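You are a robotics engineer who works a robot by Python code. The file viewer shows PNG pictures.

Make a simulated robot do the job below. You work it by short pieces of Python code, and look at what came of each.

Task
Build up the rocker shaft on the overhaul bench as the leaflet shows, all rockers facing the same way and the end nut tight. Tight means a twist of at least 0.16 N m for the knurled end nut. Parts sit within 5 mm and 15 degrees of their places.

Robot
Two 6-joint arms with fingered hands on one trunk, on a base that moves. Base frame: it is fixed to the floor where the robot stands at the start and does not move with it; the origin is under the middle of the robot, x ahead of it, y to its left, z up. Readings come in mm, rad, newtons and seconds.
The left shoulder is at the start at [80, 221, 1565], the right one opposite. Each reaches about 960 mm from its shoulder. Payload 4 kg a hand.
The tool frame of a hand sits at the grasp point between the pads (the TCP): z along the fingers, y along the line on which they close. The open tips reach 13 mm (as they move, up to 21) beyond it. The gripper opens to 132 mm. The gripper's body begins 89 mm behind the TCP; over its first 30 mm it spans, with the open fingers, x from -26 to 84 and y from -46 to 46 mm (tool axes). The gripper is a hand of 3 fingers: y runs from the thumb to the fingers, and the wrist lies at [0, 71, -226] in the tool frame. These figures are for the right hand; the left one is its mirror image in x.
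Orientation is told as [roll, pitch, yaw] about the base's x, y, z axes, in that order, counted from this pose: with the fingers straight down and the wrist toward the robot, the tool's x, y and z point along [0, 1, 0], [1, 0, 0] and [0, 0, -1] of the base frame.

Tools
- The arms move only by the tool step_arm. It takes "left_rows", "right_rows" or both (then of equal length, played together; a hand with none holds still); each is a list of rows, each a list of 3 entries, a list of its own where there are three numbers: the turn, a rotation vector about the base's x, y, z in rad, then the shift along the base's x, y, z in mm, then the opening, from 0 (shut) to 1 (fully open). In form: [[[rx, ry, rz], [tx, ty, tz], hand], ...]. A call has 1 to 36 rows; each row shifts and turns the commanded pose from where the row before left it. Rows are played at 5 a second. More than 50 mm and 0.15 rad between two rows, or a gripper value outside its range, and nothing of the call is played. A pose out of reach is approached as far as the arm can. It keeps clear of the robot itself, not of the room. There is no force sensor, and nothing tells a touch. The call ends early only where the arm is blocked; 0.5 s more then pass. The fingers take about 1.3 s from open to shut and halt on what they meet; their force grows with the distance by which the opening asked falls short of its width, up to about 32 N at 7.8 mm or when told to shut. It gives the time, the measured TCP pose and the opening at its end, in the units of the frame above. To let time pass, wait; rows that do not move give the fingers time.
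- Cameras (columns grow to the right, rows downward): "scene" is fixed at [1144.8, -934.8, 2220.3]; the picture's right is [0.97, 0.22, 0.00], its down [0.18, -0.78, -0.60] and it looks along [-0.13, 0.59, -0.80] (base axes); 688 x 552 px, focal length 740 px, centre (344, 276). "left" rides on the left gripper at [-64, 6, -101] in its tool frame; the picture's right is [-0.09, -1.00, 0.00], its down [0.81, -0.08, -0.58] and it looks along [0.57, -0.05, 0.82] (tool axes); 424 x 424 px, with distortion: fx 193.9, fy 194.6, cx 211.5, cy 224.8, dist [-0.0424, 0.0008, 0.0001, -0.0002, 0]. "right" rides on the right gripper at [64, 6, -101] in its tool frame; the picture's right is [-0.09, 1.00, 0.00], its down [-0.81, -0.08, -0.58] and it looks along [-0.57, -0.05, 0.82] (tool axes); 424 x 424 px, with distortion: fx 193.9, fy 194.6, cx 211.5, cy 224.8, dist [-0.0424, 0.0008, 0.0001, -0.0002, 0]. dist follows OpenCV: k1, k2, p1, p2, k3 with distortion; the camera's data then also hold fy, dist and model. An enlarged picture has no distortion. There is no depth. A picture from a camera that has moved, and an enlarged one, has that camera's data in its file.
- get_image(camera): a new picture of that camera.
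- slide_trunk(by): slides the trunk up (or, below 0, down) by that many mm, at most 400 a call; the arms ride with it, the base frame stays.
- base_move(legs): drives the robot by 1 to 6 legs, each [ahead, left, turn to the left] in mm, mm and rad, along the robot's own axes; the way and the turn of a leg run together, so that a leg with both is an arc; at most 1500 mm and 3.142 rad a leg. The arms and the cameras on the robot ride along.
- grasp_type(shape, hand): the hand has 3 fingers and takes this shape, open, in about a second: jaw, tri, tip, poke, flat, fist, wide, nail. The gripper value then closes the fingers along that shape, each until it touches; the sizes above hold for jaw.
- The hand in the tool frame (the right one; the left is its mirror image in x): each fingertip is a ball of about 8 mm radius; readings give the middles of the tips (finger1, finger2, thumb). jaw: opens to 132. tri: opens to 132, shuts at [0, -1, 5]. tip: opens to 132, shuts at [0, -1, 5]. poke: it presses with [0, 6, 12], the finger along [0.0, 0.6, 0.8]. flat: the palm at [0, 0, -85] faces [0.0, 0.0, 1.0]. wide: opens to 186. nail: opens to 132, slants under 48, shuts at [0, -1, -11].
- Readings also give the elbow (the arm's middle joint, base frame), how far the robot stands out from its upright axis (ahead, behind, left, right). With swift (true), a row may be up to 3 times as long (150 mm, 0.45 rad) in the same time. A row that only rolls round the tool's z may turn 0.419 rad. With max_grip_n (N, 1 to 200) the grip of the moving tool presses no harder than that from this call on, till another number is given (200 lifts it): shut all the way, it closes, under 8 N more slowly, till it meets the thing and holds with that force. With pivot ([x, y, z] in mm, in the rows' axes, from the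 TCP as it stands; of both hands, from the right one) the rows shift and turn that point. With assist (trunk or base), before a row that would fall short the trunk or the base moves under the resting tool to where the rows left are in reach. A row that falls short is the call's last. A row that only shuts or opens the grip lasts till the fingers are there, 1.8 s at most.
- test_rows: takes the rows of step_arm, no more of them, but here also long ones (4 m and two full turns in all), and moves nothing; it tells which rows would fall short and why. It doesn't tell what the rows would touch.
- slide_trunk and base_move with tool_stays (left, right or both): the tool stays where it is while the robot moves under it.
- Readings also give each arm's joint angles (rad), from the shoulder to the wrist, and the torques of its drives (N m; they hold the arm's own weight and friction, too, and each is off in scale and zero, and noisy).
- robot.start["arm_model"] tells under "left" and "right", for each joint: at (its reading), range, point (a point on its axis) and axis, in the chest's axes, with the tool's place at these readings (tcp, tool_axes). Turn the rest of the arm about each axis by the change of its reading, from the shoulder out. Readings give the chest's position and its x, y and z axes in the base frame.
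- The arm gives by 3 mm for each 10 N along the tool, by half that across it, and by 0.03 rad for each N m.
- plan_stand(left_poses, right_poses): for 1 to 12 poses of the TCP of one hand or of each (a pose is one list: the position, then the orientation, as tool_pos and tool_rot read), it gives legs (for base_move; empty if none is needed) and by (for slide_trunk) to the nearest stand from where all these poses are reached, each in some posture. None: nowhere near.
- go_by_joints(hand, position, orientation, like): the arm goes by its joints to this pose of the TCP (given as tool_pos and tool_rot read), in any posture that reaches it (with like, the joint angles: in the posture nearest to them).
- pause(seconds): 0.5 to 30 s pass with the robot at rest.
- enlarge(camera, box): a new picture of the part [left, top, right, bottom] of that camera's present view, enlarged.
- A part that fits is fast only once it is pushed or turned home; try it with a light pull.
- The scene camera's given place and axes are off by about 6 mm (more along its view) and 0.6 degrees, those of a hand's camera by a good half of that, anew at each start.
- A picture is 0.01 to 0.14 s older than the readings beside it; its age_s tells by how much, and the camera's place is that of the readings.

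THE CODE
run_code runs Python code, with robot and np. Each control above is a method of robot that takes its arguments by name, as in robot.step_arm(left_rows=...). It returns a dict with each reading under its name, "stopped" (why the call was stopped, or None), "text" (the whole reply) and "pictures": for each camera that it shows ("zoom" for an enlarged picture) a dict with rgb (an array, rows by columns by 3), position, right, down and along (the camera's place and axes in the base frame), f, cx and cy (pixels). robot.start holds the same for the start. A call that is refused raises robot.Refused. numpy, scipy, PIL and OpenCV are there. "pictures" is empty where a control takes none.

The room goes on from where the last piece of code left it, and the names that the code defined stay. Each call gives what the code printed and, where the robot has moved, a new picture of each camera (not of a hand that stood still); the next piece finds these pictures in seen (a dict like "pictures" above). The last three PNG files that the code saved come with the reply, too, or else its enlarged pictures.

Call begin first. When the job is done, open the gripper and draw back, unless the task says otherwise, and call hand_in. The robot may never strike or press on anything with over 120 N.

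Request:
begin()

```text
The code runs in /workdir/runs/start0.
time: 0.0
left_tool_pos: [481.0, 594.6, 981.7]
left_tool_rot: [-0.002, 0.001, 0.0]
left_opening: 131.8
left_shape: jaw
left_fingertips: [[-11.8, 73.8, 5.9], [12.0, 74.4, 5.5], [-0.2, -74.4, 3.8]]
left_joint angles: [0.672, 0.684, 0.0, 0.733, -0.445, -1.96, -0.728]
left_joint torques: [2.66, 29.24, -1.32, 5.94, -0.26, -0.38, 0.2]
left_elbow: [286.5, 387.4, 1299.5]
right_tool_pos: [629.9, -261.2, 982.6]
right_tool_rot: [0.0, 0.003, 0.0]
right_opening: 131.9
right_shape: jaw
right_fingertips: [[11.5, 74.0, 4.4], [-11.4, 74.3, 4.4], [-0.3, -74.8, 3.3]]
right_joint angles: [0.066, 0.794, 0.0, 0.536, -0.047, -2.023, -0.072]
right_joint torques: [0.47, 21.56, 0.23, 5.87, -0.11, -0.6, 0.02]
right_elbow: [371.0, -240.1, 1329.5]
trunk travel left (down, up): [-818.0, 22.0]
robot x, y, heading: [2.8, 0.1, 0.0]
stands out: [757.0, 290.0, 650.0, 303.0]
chest position: [5.9, 0.6, 1565.0]
chest axes: [[1.0, 0.0, -0.0034], [0.0, 1.0, -0.0009], [0.0034, 0.0009, 1.0]]
at 0 s; pictures: scene, right, left
```

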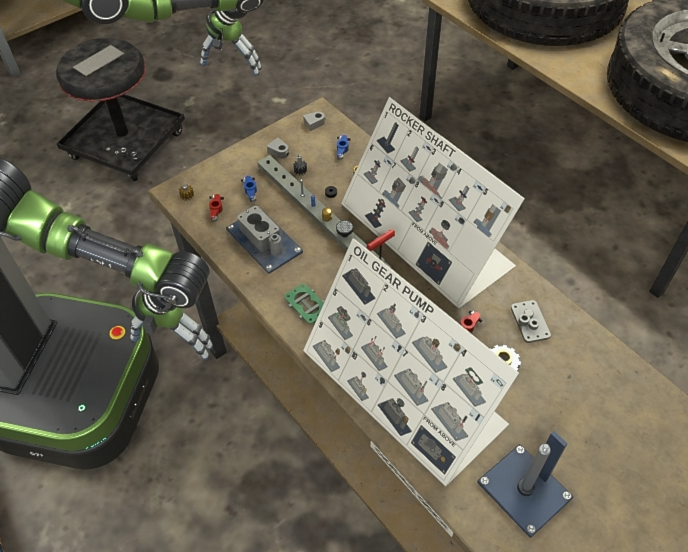

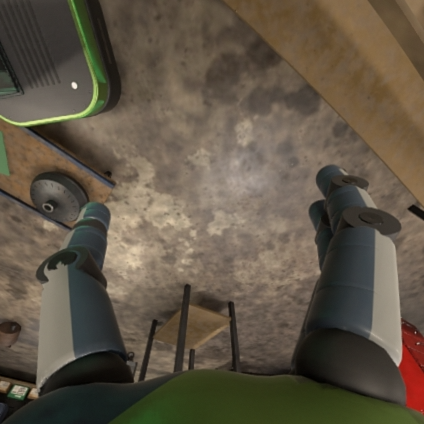

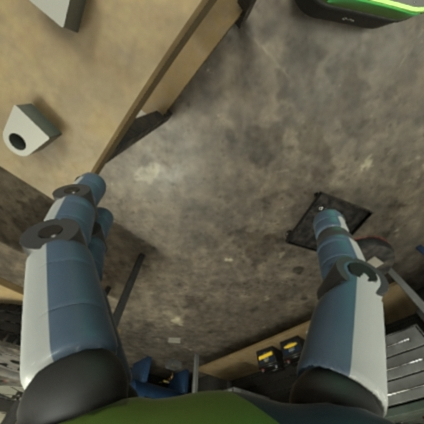

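```python
from PIL import Image
import os
print(robot.start.keys())
print(robot.start['arm_model'])
def save(p,name,scale=1):
    im=Image.fromarray(np.asarray(p['rgb']).astype(np.uint8))
    if scale!=1: im=im.resize((int(im.width*scale),int(im.height*scale)),Image.LANCZOS)
    im.save(name)
r=robot.enlarge(camera='scene',box=[335,90,535,310])
print(r['text'])
p=r['pictures']['zoom']; print({k:v for k,v in p.items() if k!='rgb'}, p['rgb'].shape)
save(p,'a.png')
r=robot.enlarge(camera='scene',box=[165,95,405,335]); save(r['pictures']['zoom'],'b.png')
r=robot.enlarge(camera='scene',box=[440,290,600,550]); save(r['pictures']['zoom'],'c.png')
```

```text
dict_keys(['stopped', 'text', 'time', 'left_tool_pos', 'left_tool_rot', 'left_opening', 'left_shape', 'left_fingertips', 'left_joint angles', 'left_joint torques', 'left_elbow', 'right_tool_pos', 'right_tool_rot', 'right_opening', 'right_shape', 'right_fingertips', 'right_joint angles', 'right_joint torques', 'right_elbow', 'trunk travel left (down, up)', 'robot x, y, heading', 'stands out', 'chest position', 'chest axes', 'pictures', 'arm_model'])
{'left': {'at': [0.67265, 0.68452, 0.0, 0.73339, -0.44593, -1.95931, -0.7278], 'range': [[-1.8675, 1.8675], [-1.15192, 2.16421], [0.0, 0.0], [0.03491, 2.56563], [-2.86234, 2.86234], [-2.00713, 2.00713], [-3.00197, 3.00197]], 'point': [[74.4, 219.3, 104.2], [74.7, 219.4, 0.6], [130.6, 263.8, -86.3], [284.1, 385.7, -265.1], [364.3, 449.5, -318.9], [544.3, 592.8, -353.6], [499.6, 592.8, -407.4]], 'axis': [[-0.0034, -0.0009, 1.0], [0.623, -0.7822, 0.0014], [0.0, 0.0, 0.0], [0.623, -0.7822, 0.0014], [-0.7736, -0.6159, 0.1491], [0.5122, -0.7462, -0.4252], [0.6384, -0.0004, 0.7697]], 'slides': [False, False, False, False, False, False, False], 'tcp': [474.8, 592.9, -579.6], 'tool_axes':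 [[-0.0002, 1.0, 0.0007], [1.0, 0.0002, 0.0057], [0.0057, 0.0007, -1.0]]}, 'right': {'at': [0.06702, 0.79395, 0.0, 0.53512, -0.04765, -2.02371, -0.07226], 'range': [[-1.8675, 1.8675], [-1.15192, 2.16421], [0.0, 0.0], [0.03491, 2.56563], [-2.86234, 2.86234], [-2.00713, 2.00713], [-3.00197, 3.00197]], 'point': [[74.4, -222.4, 103.8], [74.7, -222.3, 0.2], [155.0, -227.6, -78.4], [368.9, -241.7, -234.6], [466.0, -248.2, -297.4], [691.5, -263.2, -352.3], [646.8, -263.2, -406.2]], 'axis': [[0.0034, 0.0009, -1.0], [-0.0669, -0.9978, -0.0011], [0.0, 0.0, 0.0], [-0.0669, -0.9978, -0.0011], [0.9695, -0.0647, -0.2362], [-0.0556, -0.9974, 0.0451], [-0.6387, 0.0008, -0.7695]], 'slides': [False, False, False, False, False, False, False], 'tcp': [622.0, -263.0, -578.3], 'tool_axes': [[0.0, 1.0, 0.001], [1.0, 0.0, 0.0054], [0.0054, 0.001, -1.0]]}}
2.51 times; it has an f, cx and cy of its own
{'position': array([1144.8, -934.8, 2220.3]), 'right': array([0.9749, 0.2224, 0.    ]), 'down': array([ 0.1775, -0.7778, -0.6029]), 'along': array([-0.1341,  0.5878, -0.7978]), 'f': 1855.9, 'cx': 115.7, 'cy': 466.7, 'age_s': 0.037} (552, 688, 3)
at 0 s; pictures: a.png, b.png, c.png
```

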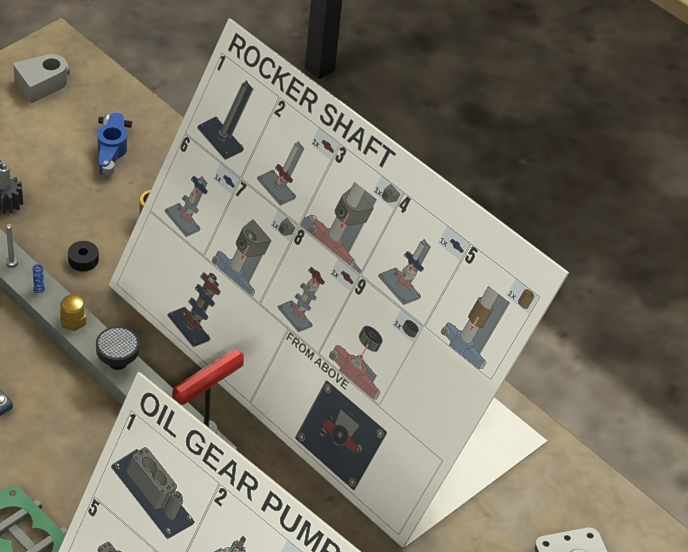

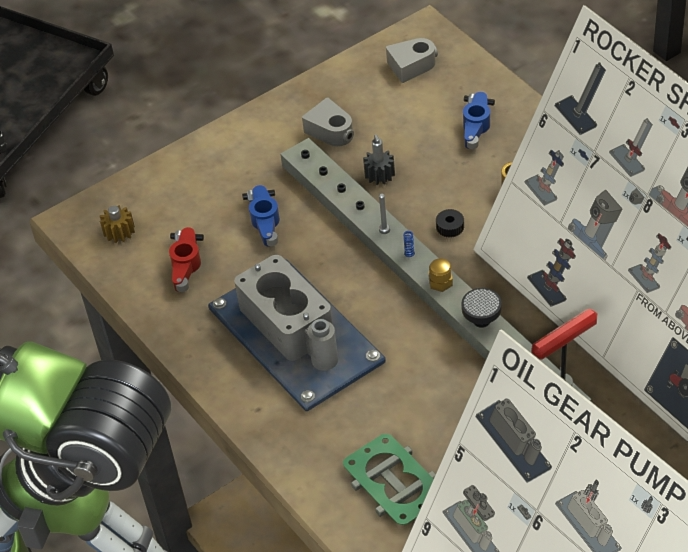

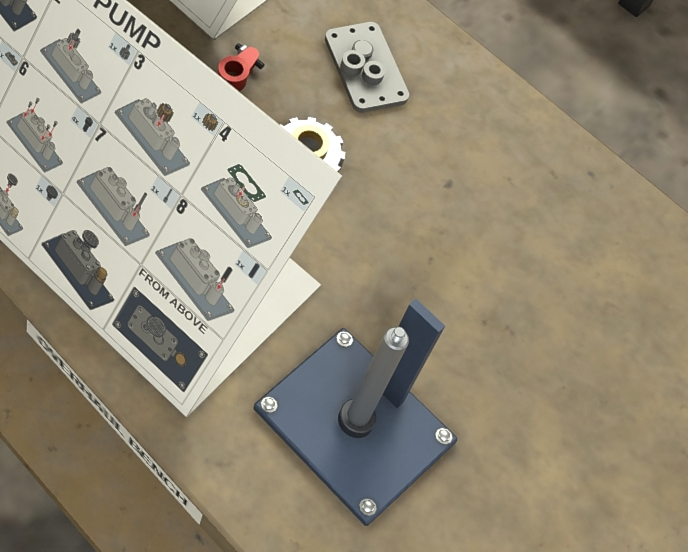

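```python
r=robot.enlarge(camera='scene',box=[365,110,465,200]); save(r['pictures']['zoom'],'a.png',1.5)
r=robot.enlarge(camera='scene',box=[420,165,520,255]); save(r['pictures']['zoom'],'b.png',1.5)
r=robot.enlarge(camera='scene',box=[350,160,460,290]); save(r['pictures']['zoom'],'c.png',1.5)
```

```text
at 0 s; pictures: a.png, b.png, c.png
```

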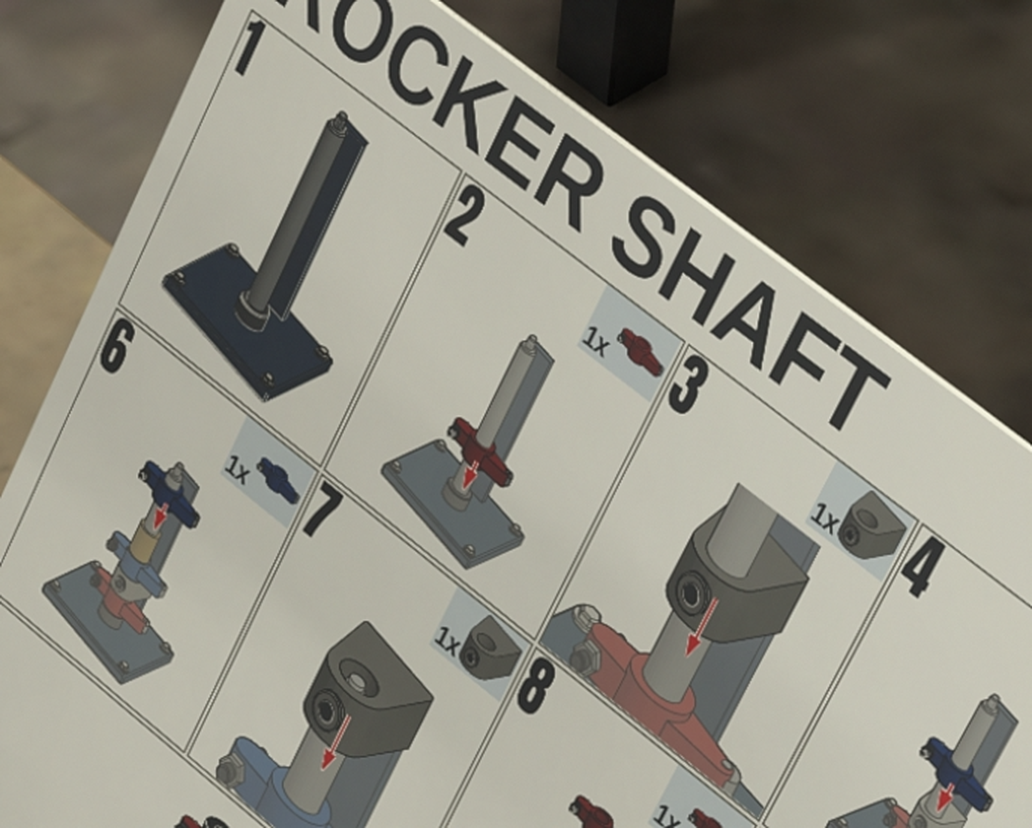

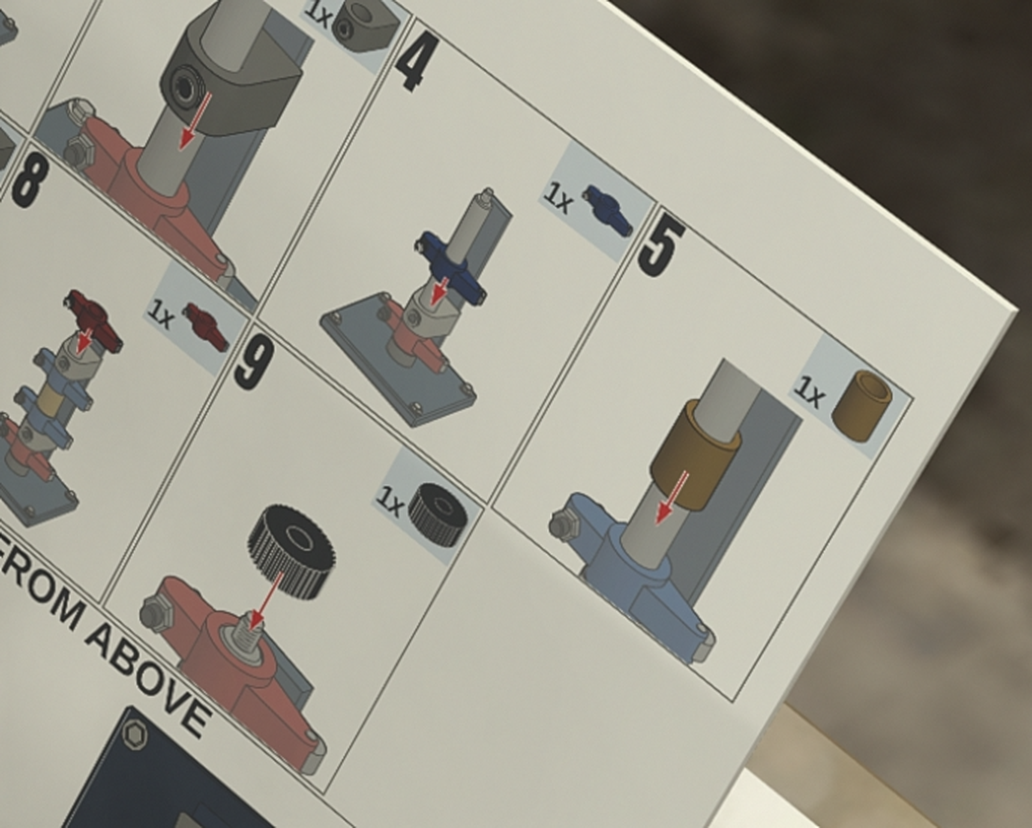

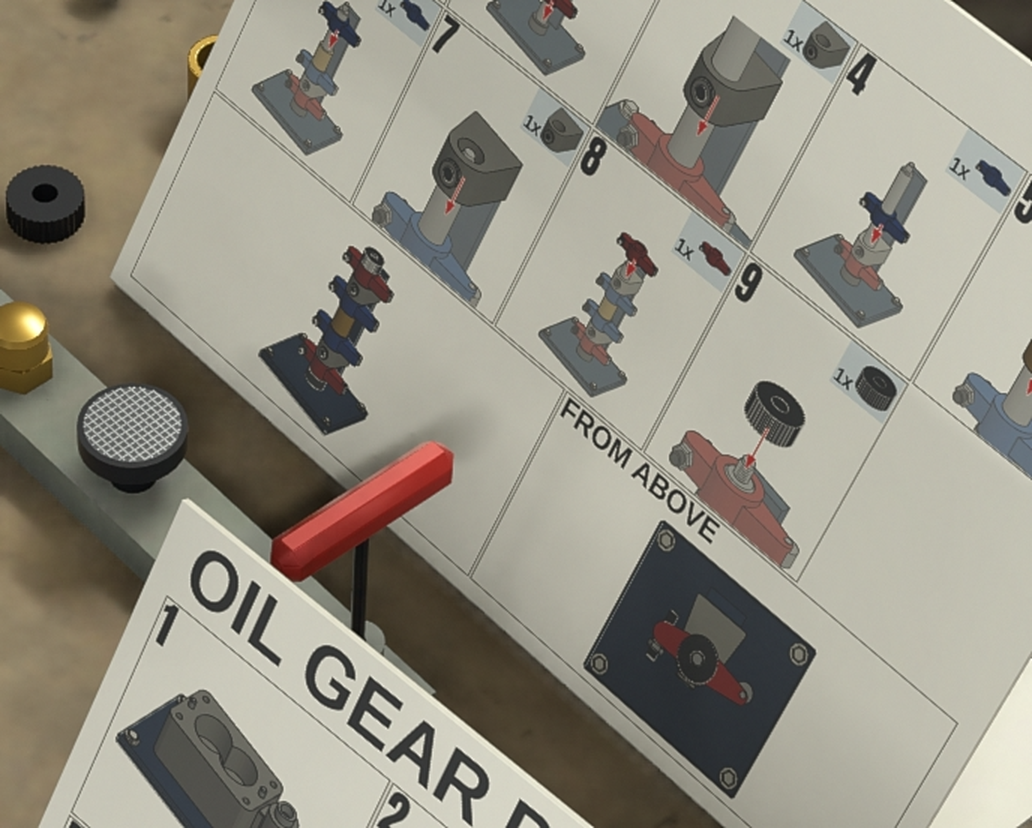

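```python
r=robot.enlarge(camera='scene',box=[405,235,465,295]); save(r['pictures']['zoom'],'a.png',1.5)
r=robot.enlarge(camera='scene',box=[350,185,405,235]); save(r['pictures']['zoom'],'b.png',1.5)
r=robot.enlarge(camera='scene',box=[470,425,585,540]); save(r['pictures']['zoom'],'c.png',1.5)
```

```text
at 0 s; pictures: a.png, b.png, c.png
```

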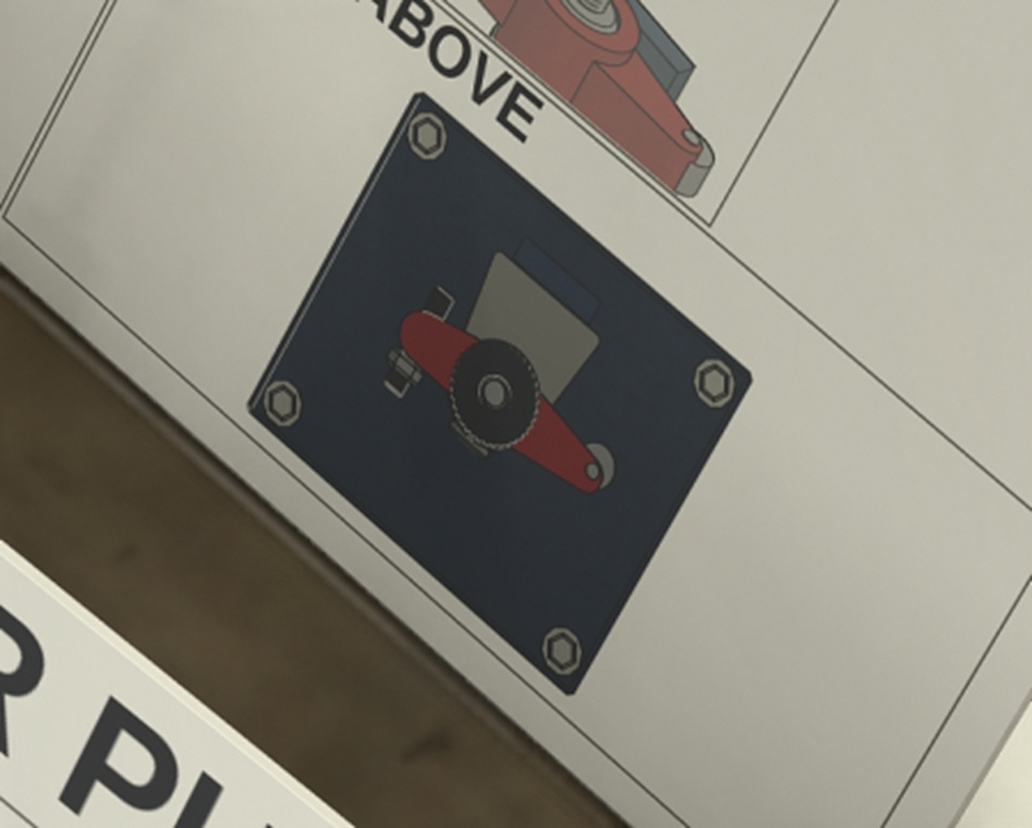

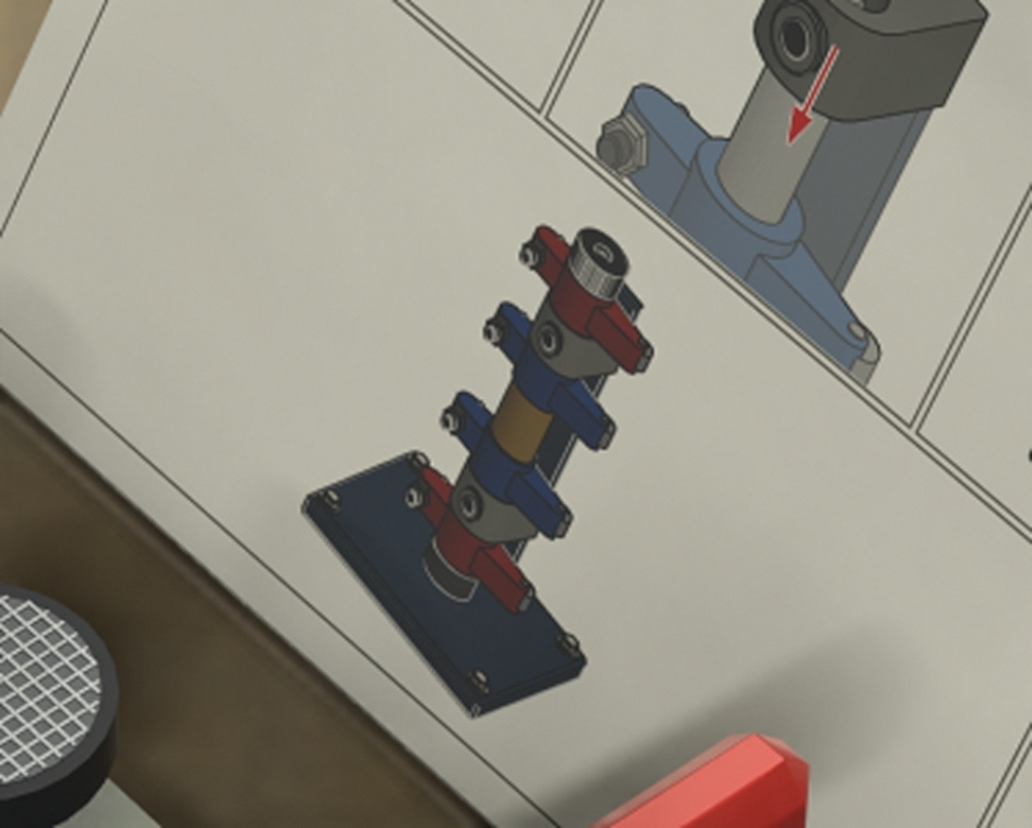

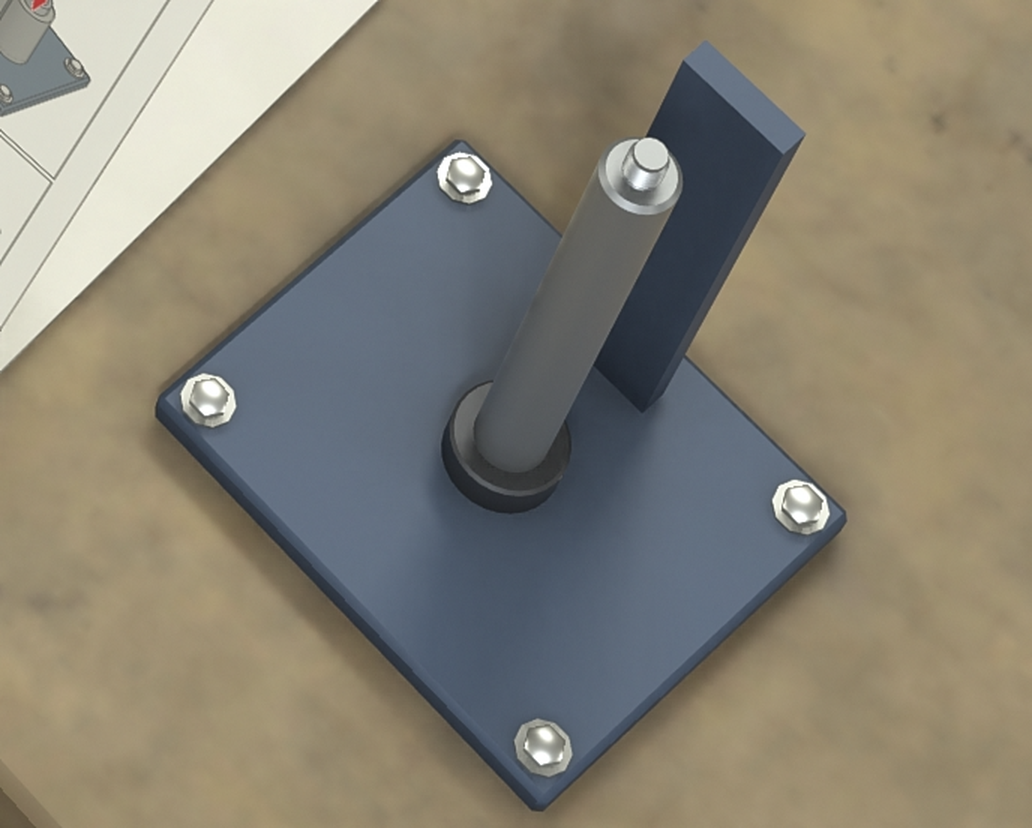

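```python
import cv2
from scipy.spatial.transform import Rotation as Rot
np.set_printoptions(precision=3,suppress=True)
S0=robot.start['pictures']
for k,p in S0.items(): print(k,{a:b for a,b in p.items() if a!='rgb'})
def ray(p,u,v):
    if 'dist' in p and p['dist'] is not None:
        K=np.array([[p['f'],0,p['cx']],[0,p.get('fy',p['f']),p['cy']],[0,0,1.]])
        x,y=cv2.undistortPoints(np.array([[[u,v]]],float),K,np.array(p['dist'],float))[0,0]
    else:
        x,y=(u-p['cx'])/p['f'],(v-p['cy'])/p.get('fy',p['f'])
    d=x*np.array(p['right'])+y*np.array(p['down'])+np.array(p['along'])
    return np.array(p['position'],float),d/np.linalg.norm(d)
def onz(p,u,v,z):
    o,d=ray(p,u,v); return o+d*(z-o[2])/d[2]
def proj(p,P):
    q=np.asarray(P,float)-np.array(p['position'])
    x=q@np.array(p['right']);y=q@np.array(p['down']);z=q@np.array(p['along'])
    x=x/z;y=y/z
    if 'dist' in p and p['dist'] is not None:
        k1,k2,p1,p2,k3=p['dist']; r2=x*x+y*y
        s=1+k1*r2+k2*r2**2+k3*r2**3
        x,y=x*s+2*p1*x*y+p2*(r2+2*x*x), y*s+p1*(r2+2*y*y)+2*p2*x*y
    return np.stack([p['cx']+p['f']*x,p['cy']+p.get('fy',p['f'])*y],-1)
def tri(rays):
    A=np.zeros((3,3));b=np.zeros(3)
    for o,d in rays:
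        M=np.eye(3)-np.outer(d,d);A+=M;b+=M@o
    P=np.linalg.solve(A,b)
    return P,[round(float(np.linalg.norm(np.cross(P-o,d))),2) for o,d in rays]
print(tri([ray(S0['left'],17,141),ray(S0['scene'],319,117)]))
r=robot.enlarge(camera='scene',box=[255,100,365,200]); save(r['pictures']['zoom'],'a.png',1.5); Z1=r['pictures']['zoom']
r=robot.enlarge(camera='scene',box=[175,160,275,240]); save(r['pictures']['zoom'],'b.png',1.5); Z2=r['pictures']['zoom']
r=robot.enlarge(camera='scene',box=[445,290,555,380]); save(r['pictures']['zoom'],'c.png',1.5); Z3=r['pictures']['zoom']
```

```text
scene {'position': array([1144.8, -934.8, 2220.3]), 'right': array([0.975, 0.222, 0.   ]), 'down': array([ 0.177, -0.778, -0.603]), 'along': array([-0.134,  0.588, -0.798]), 'f': 739.7, 'cx': 344.0, 'cy': 276.0, 'age_s': 0.037}
right {'position': array([ 634.7, -196. , 1083.5]), 'right': array([ 0.996, -0.092, -0.002]), 'down': array([-0.074, -0.814,  0.576]), 'along': array([-0.055, -0.574, -0.817]), 'f': 193.9, 'cx': 211.5, 'cy': 224.8, 'fy': 194.6, 'dist': array([-0.042,  0.001,  0.   , -0.   ,  0.   ]), 'model': 'radial', 'age_s': 0.042}
left {'position': array([ 487.3,  530.1, 1083.3]), 'right': array([-0.996, -0.092,  0.001]), 'down': array([-0.074,  0.816,  0.574]), 'along': array([-0.053,  0.571, -0.819]), 'f': 193.9, 'cx': 211.5, 'cy': 224.8, 'fy': 194.6, 'dist': array([-0.042,  0.001,  0.   , -0.   ,  0.   ]), 'model': 'radial', 'age_s': 0.029}
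(array([721.069, 599.28 , 843.946]), [4.14, 4.14])
at 0 s; pictures: a.png, b.png, c.png
```

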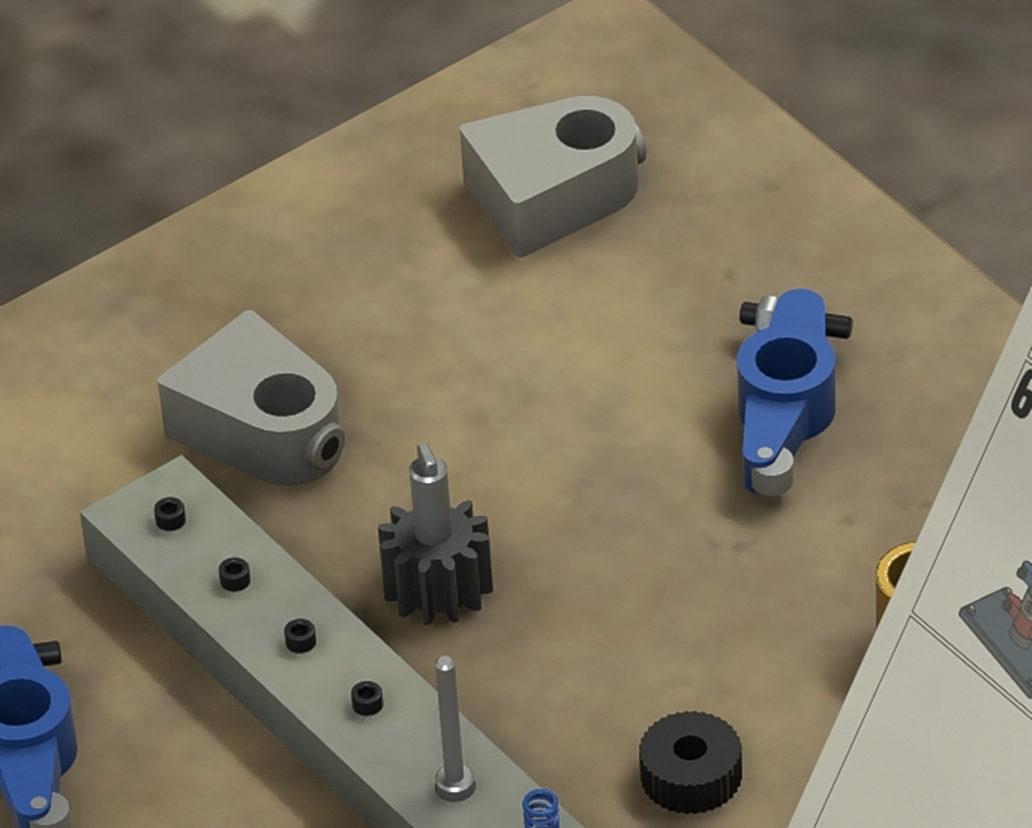

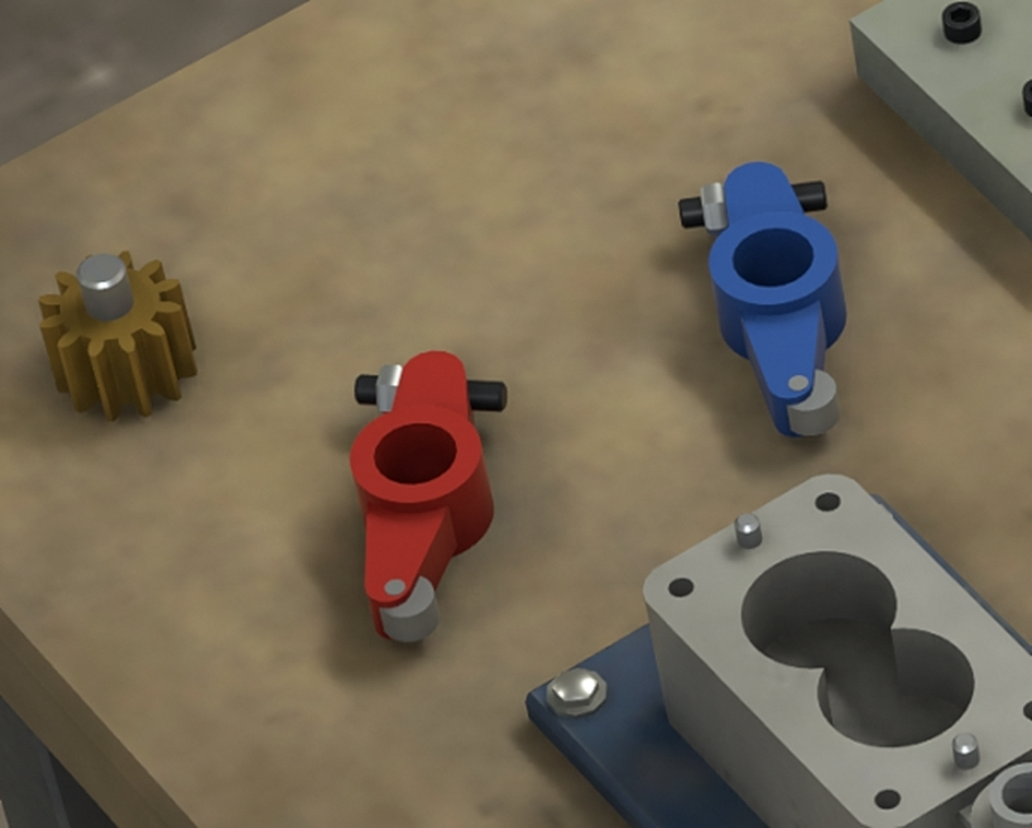

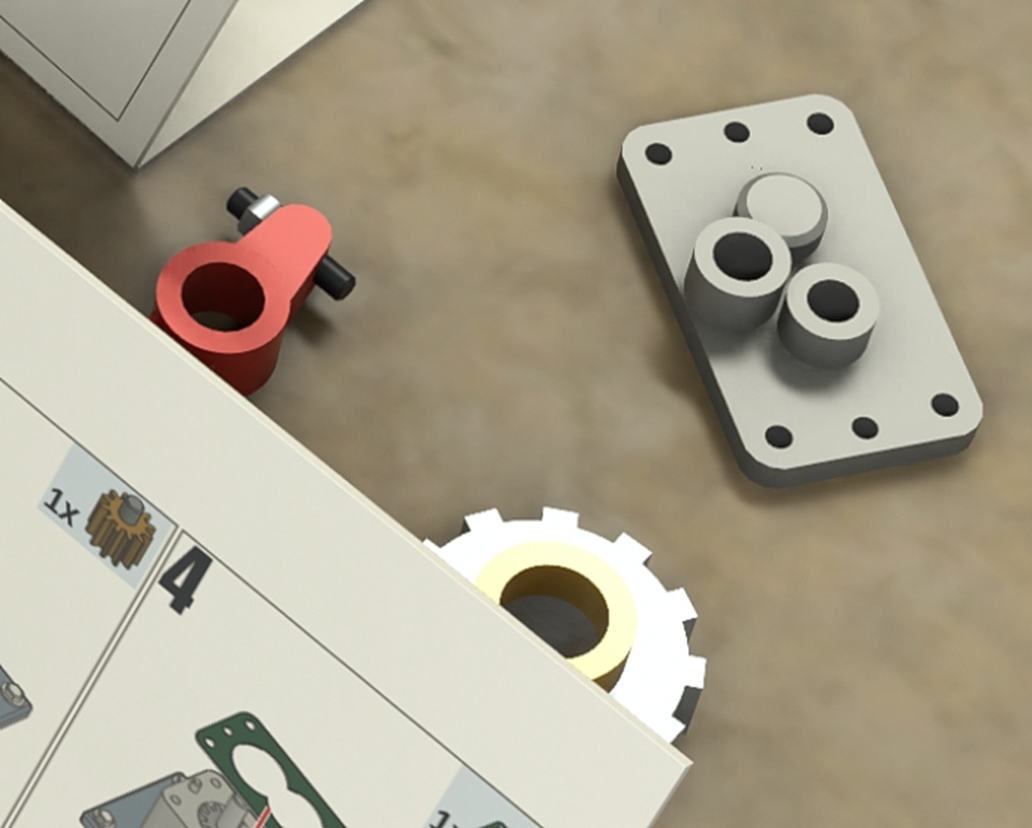

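```python
def topmap(p,z,x0,x1,y0,y1,s=1.0,grid=100,name='a.png'):
    # image: right = -y, up = +x
    ys=np.arange(y1,y0,-1/s); xs=np.arange(x1,x0,-1/s)
    Y,X=np.meshgrid(ys,xs)
    uv=proj(p,np.stack([X,Y,np.full_like(X,z)],-1)).astype(np.float32)
    im=cv2.remap(np.asarray(p['rgb']).astype(np.uint8),uv[...,0],uv[...,1],cv2.INTER_CUBIC)
    if grid:
      for x in np.arange(np.ceil(x0/grid)*grid,x1,grid):
        r=int((x1-x)*s);cv2.line(im,(0,r),(im.shape[1],r),(255,255,0),1);cv2.putText(im,str(int(x)),(2,r-2),0,0.4,(0,255,255))
      for y in np.arange(np.ceil(y0/grid)*grid,y1,grid):
        c=int((y1-y)*s);cv2.line(im,(c,0),(c,im.shape[0]),(255,255,0),1);cv2.putText(im,str(int(y)),(c+2,12),0,0.4,(0,255,255))
    if name: Image.fromarray(im).save(name)
    return im
topmap(S0['scene'],820,200,1800,-800,900,0.65)
sc=S0['scene']
for n,(u,v,z) in dict(c1=(149,191,820),c2=(324,97,820),e1=(410,552,820),e2=(688,412,820),red1=(215,204,845),blue1=(250,185,845),blue2=(343,144,845),pedA=(282,148,845),pedB=(319,117,845),nut=(331,190,832),spacer=(358,169,850),red2=(470,320,845),shaftbase=(526,486,840)).items():
    print(n,onz(sc,u,v,z))
```

```text
c1 [353.849 254.123 820.   ]
c2 [707.867 719.186 820.   ]
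e1 [1170.972 -500.196  820.   ]
e2 [1687.13   -89.944  820.   ]
red1 [546.768 227.645 845.   ]
blue1 [612.975 310.493 845.   ]
blue2 [811.855 512.405 845.   ]
pedA [655.881 460.887 845.   ]
pedB [722.451 603.649 845.   ]
nut [816.909 351.655 832.   ]
spacer [872.27  423.798 850.   ]
red2 [1214.949   21.069  845.   ]
shaftbase [1367.255 -334.077  840.   ]
at 0 s; pictures: a.png
```

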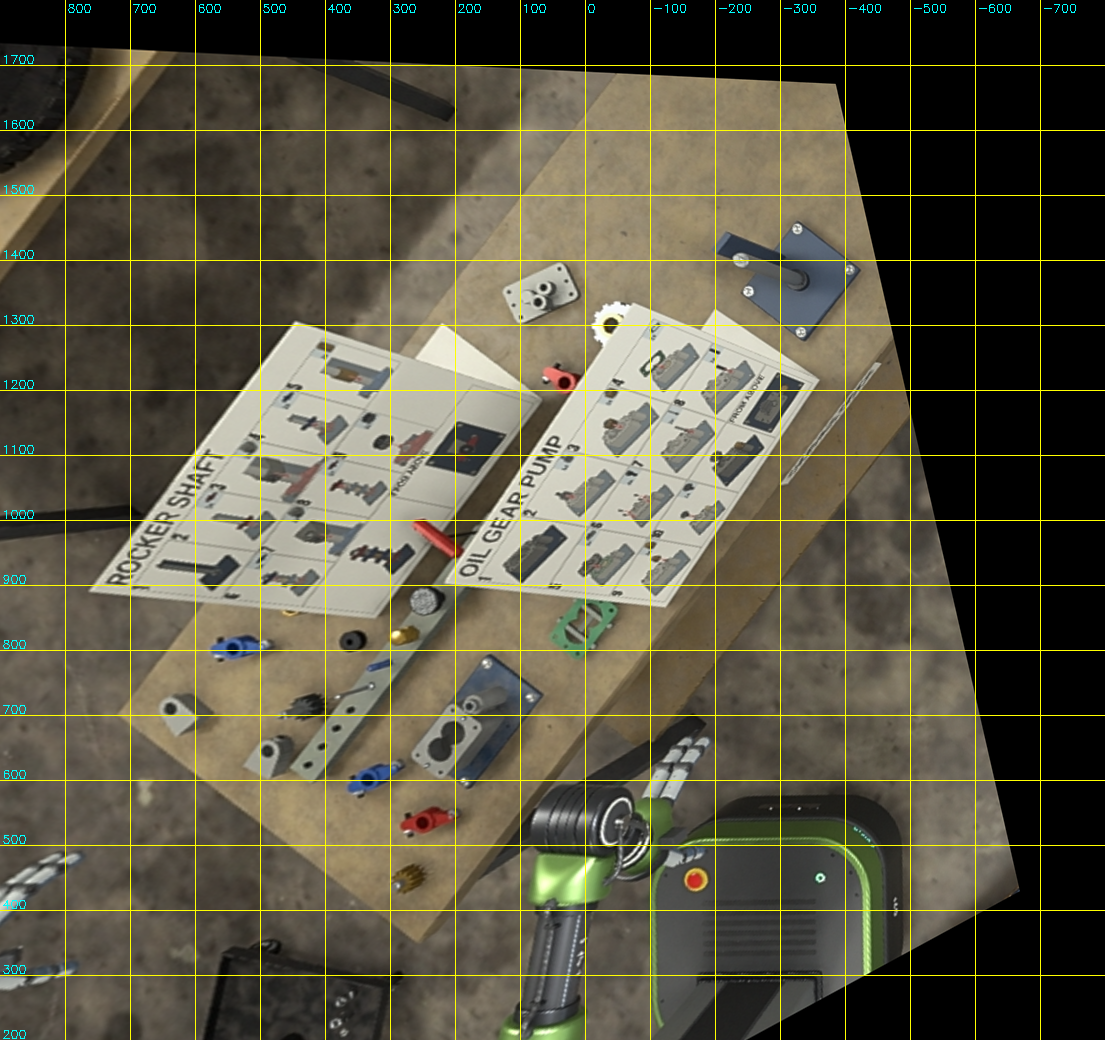

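```python
AM=robot.start['arm_model']
R0=np.array([[0,1,0],[1,0,0],[0,0,-1.]]).T
def rpy2R(r): return Rot.from_euler('xyz',r).as_matrix()@R0
def R2rpy(R): return Rot.from_matrix(R@R0.T).as_euler('xyz')
def fk(h,q,pts=False):
    m=AM[h];R=np.eye(3);t=np.zeros(3);P=[];A=[]
    for i in range(7):
        a=np.array(m['axis'][i]);p=np.array(m['point'][i])
        P.append(R@p+t);A.append(R@a)
        if np.linalg.norm(a)<0.5: continue
        Ri=Rot.from_rotvec(a/np.linalg.norm(a)*(q[i]-m['at'][i])).as_matrix()
        t=R@(p-Ri@p)+t;R=R@Ri
    pos=R@np.array(m['tcp'])+t;Rt=R@np.array(m['tool_axes']).T
    return (pos,Rt,np.array(P),np.array(A)) if pts else (pos,Rt)
for h in('left','right'):
    p,R=fk(h,robot.start[h+'_joint angles']);C=np.array(robot.start['chest axes']).T
    print(C@p+robot.start['chest position'],robot.start[h+'_tool_pos'])
    pos,Rt,P,A=fk(h,AM[h]['at'],True);print(np.linalg.norm(P[3]-P[1]),np.linalg.norm(P[5]-P[3]))
print('base',[onz(sc,u,v,z) for u,v,z in [(157,352,30),(125,440,30),(85,468,30),(0,455,30),(150,330,250),(112,425,250),(50,295,250)]])
print('stool',[onz(sc,u,v,z) for u,v,z in [(100,66,450),(145,62,450),(57,72,450),(184,120,80),(135,170,80),(57,143,80)]])
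print('front top edge',[onz(sc,u,v,820) for u,v in [(149,191),(200,257),(300,388),(400,515)]])
print('leg',[onz(sc,u,v,0) for u,v in [(221,358),(427,118),(655,295)]])
print('oil',[onz(sc,u,v,820) for u,v in [(304,350),(449,483),(508,424)]])
print('rock',[onz(sc,u,v,820) for u,v in [(342,203),(459,307),(515,265)]])
r=robot.enlarge(camera='scene',box=[130,170,430,552]); save(r['pictures']['zoom'],'a.png',1.5); Z4=r['pictures']['zoom']
```

```text
[478.651 592.164 982.858] [481.0, 594.6, 981.7]
376.9622527521821 344.1318061440993
[ 626.476 -262.268  985.019] [629.9, -261.2, 982.6]
376.9098565970383 344.07310269766805
base [array([221.741, 215.861,  30.   ]), array([ 243.301, -112.952,   30.   ]), array([ 159.281, -227.786,   30.   ]), array([-119.038, -247.436,   30.   ]), array([262.819, 171.551, 250.   ]), array([ 278.626, -160.239,  250.   ]), array([-107.761,  226.678,  250.   ])]
stool [array([-284.904, 1142.353,  450.   ]), array([-126.68 , 1203.584,  450.   ]), array([-428.662, 1072.342,  450.   ]), array([ -75.611, 1311.066,   80.   ]), array([-163.896,  979.911,   80.   ]), array([-544.944, 1056.366,   80.   ])]
front top edge [array([353.849, 254.123, 820.   ]), array([556.898,  75.595, 820.   ]), array([ 884.589, -215.343,  820.   ]), array([1140.648, -436.348,  820.   ])]
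leg [array([434.69 , 258.235,   0.   ]), array([ 936.972, 1650.138,    0.   ]), array([1910.157,  870.647,    0.   ])]
oil [array([ 868.92 , -122.209,  820.   ]), array([1222.976, -352.802,  820.   ]), array([1324.042, -200.694,  820.   ])]
rock [array([852.235, 324.499, 820.   ]), array([1187.171,   68.603,  820.   ]), array([1302.136,  220.432,  820.   ])]
at 0 s; pictures: a.png
```

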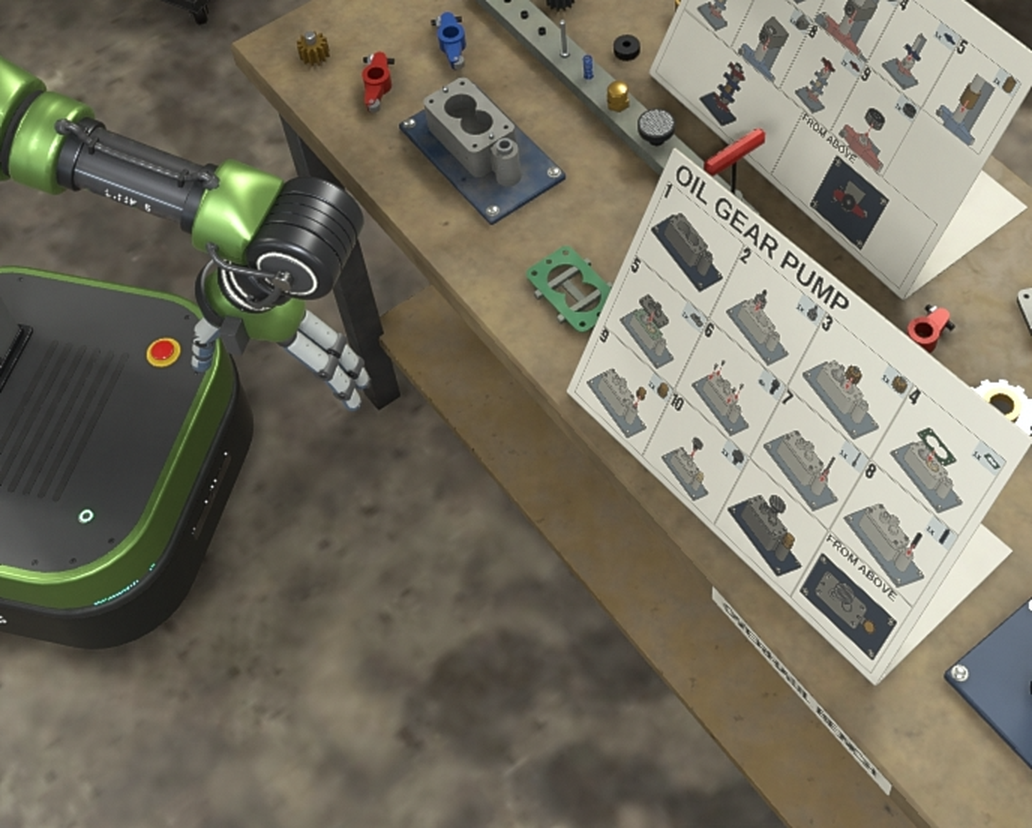

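```python
import time
TH=np.radians(49.5); BO=np.array([354,254,0.])
U=np.array([np.sin(TH),-np.cos(TH),0]);V=np.array([np.cos(TH),np.sin(TH),0]);Zv=np.array([0,0,1.])
def b2w(u,v,z): return BO+u*U+v*V+z*Zv
def w2b(P): P=np.asarray(P,float)-BO; return np.stack([P@U,P@V,P[...,2]],-1)
def onplane(p,u,v,P0,n):
    o,d=ray(p,u,v); return o+d*((P0-o)@n)/(d@n)
for nm,bl,br,rr,tr,tl in [('oil',(304,350),(449,483),(508,424),(521,373),(353,239)),('rock',(342,203),(459,307),(515,265),(523,199),(388,97))]:
    BL,BR,RR=[onz(sc,*q,820) for q in(bl,br,rr)]
    n=(BR-BL)/np.linalg.norm(BR-BL)
    TR=onplane(sc,*tr,BR,n);TL=onplane(sc,*tl,BL,n)
    print(nm,w2b(np.array([BL,BR,RR,TR,TL])))
# shaft
B=onz(sc,526,486,836)
print(w2b(B), w2b(onplane(sc,545.5,448.5,B,V)),w2b(onplane(sc,545.5,448.5,B,U)))
for n,(u,v,z) in dict(red1=(215,204,845),blue1=(250,185,845),blue2=(343,144,845),pedA=(282,148,845),pedB=(319,117,845),nut=(331,190,832),spacer=(358,169,850),red2=(470,320,845)).items():
    print(n,w2b(onz(sc,u,v,z)))
print(w2b(np.array([[0,0,0],[-164,980,0],[-76,1311,0],[435,258,0],[937,1650,0],[1910,870,0]])))
```

```text
oil [[ 635.876   48.342  820.   ]
 [1054.861  102.939  820.   ]
 [1032.925  284.24   820.   ]
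 [1035.211  253.738 1066.226]
 [ 616.753  195.099 1077.997]]
rock [[ 333.075  377.186  820.   ]
 [ 753.954  400.125  820.   ]
 [ 742.769  590.24   820.   ]
 [ 746.209  542.226 1084.566]
 [ 325.395  518.099 1087.519]]
[1151.77   212.621  836.   ] [1151.678  212.621 1009.575] [1151.77   212.371 1010.077]
red1 [163.698 105.153 845.   ]
blue1 [160.237 211.149 845.   ]
blue2 [180.335 493.845 845.   ]
pedA [ 95.19  353.374 845.   ]
pedB [ 53.094 505.165 845.   ]
nut [288.577 374.893 832.   ]
spacer [283.82  465.705 850.   ]
red2 [805.947 382.02  845.   ]
[[ -104.224  -423.048     0.   ]
 [ -865.39    215.641     0.   ]
 [-1013.441   524.486     0.   ]
 [   58.995    55.647     0.   ]
 [ -463.313  1440.155     0.   ]
 [  783.132  1478.951     0.   ]]
at 0 s; pictures: none, as the robot has not moved
```

```python
ST=dict(robot.start)
GRIP={'left':1.0,'right':1.0}
def upd(r):
    for k,v in r.items():
        if k not in('pictures','text'): ST[k]=v
    if r.get('stopped'): print('STOPPED:',r['stopped'])
    return r
def pose(h): return np.array(ST[h+'_tool_pos'],float),rpy2R(ST[h+'_tool_rot'])
def Rz(a): return Rot.from_rotvec([0,0,a]).as_matrix()
def Rv(v): return Rot.from_rotvec(v).as_matrix()
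def Rdown(yaw): return Rz(yaw)@R0
def mkrows(p0,R0_,p1,R1,g,step=30,astep=0.1,n=None):
    dp=np.asarray(p1,float)-p0; rv=Rot.from_matrix(R1@R0_.T).as_rotvec()
    if n is None: n=max(1,int(np.ceil(max(np.linalg.norm(dp)/step,np.linalg.norm(rv)/astep))))
    return [[list(map(float,rv/n)),list(map(float,dp/n)),float(g)] for _ in range(n)]
def play(h,rows,**kw):
    for i in range(0,len(rows),36):
        r=upd(robot.step_arm(**{h+'_rows':rows[i:i+36]},**kw))
        if r.get('stopped'): break
    return r
def move(h,p=None,R=None,g=None,step=30,astep=0.1,**kw):
    p0,Rc=pose(h)
    if p is None: p=p0
    if R is None: R=Rc
    if g is not None: GRIP[h]=g
    r=play(h,mkrows(p0,Rc,p,R,GRIP[h],step,astep),**kw)
    p1,R1=pose(h)
    e=np.linalg.norm(p1-p);ea=np.linalg.norm(Rot.from_matrix(R1@R.T).as_rotvec())
    if e>3 or ea>0.03: print('move err',p1-p,ea, r['text'][:300])
    return r
def rel(h,d=(0,0,0),rv=(0,0,0),g=None,step=30,astep=0.1,n=None,**kw):
    if g is not None: GRIP[h]=g
    return play(h,mkrows(np.zeros(3),np.eye(3),np.array(d,float),Rv(np.array(rv,float)),GRIP[h],step,astep,n),**kw)
def test(h,p,R):
    p0,Rc=pose(h)
    r=robot.test_rows(**{h+'_rows':mkrows(p0,Rc,p,R,GRIP[h],45,0.14)[:36]}); return r['text']
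def show(h):
    p,R=pose(h); print(h,'w',p,'b',w2b(p),'rpy',ST[h+'_tool_rot'],'open',ST[h+'_opening'],'q',ST[h+'_joint angles'],'chest',ST['chest position'])
def img(c):
    r=robot.get_image(camera=c); return r['pictures'][c]
def zoom(c,box):
    return robot.enlarge(camera=c,box=[int(round(b)) for b in box])['pictures']['zoom']
print(test('left',pose('left')[0]+[0,0,80],Rdown(0)))
print(test('right',pose('right')[0]+[-150,0,150],Rdown(0)))
print(test('left',b2w(100,330,1000),Rdown(0)))
print(test('left',b2w(100,330,1000),Rdown(-1.5)))
print(test('left',b2w(100,330,1000),Rdown(1.5)))
```

```text
left hand would fall short: row 1, 2 (row 1: joint 5 at its end (1 is at the shoulder); short by 24.0 mm and 0.0 rad; no clear posture reaches the last pose from here; it does with the base 141.0 mm ahead and -141.0 to the left; it does with the tool turned by [0.367, -0.367, 0.0] rad about the base axes; with assist the robot looks for a place from which the rows are in reach)
left fingertips at the last pose, as now bent (base frame): [[554.0, 581.0, 1058.0], [554.0, 605.0, 1058.0], [405.0, 593.0, 1059.0]]
right hand would fall short: row 1, 2, 3, 4, 5 (row 1: joint 5 at its end (1 is at the shoulder); short by 43.0 mm and 0.0 rad; no clear posture reaches the last pose from here; with assist the robot looks for a place from which the rows are in reach)
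right fingertips at the last pose, as now bent (base frame): [[550.0, -250.0, 1129.0], [550.0, -274.0, 1129.0], [401.0, -262.0, 1130.0]]
left hand would fall short: row 4, 5, 6 (row 4: the arm is stretched; short by 10.0 mm and 0.0 rad; no clear posture reaches the last pose from here; it does with the base 600.0 mm ahead and 0.0 to the left; it does with the tool turned by [0.367, -0.367, 0.0] rad about the base axes; with assist the robot looks for a place from which the rows are in reach)
left fingertips at the last pose, as now bent (base frame): [[717.0, 427.0, 996.0], [717.0, 451.0, 996.0], [568.0, 439.0, 997.0]]
every row is in reach
left fingertips at the last pose, as now bent (base frame): [[637.0, 364.0, 996.0], [661.0, 365.0, 996.0], [639.0, 513.0, 997.0]]
left hand would fall short: row 5, 7 (row 5: the arm is stretched; short by 8.0 mm and 0.052 rad; another posture of the arm reaches the last pose; with assist the robot looks for a place from which the rows are in reach)
left fingertips at the last pose, as now bent (base frame): [[661.0, 511.0, 996.0], [637.0, 513.0, 996.0], [639.0, 364.0, 997.0]]
at 0 s; pictures: scene
```

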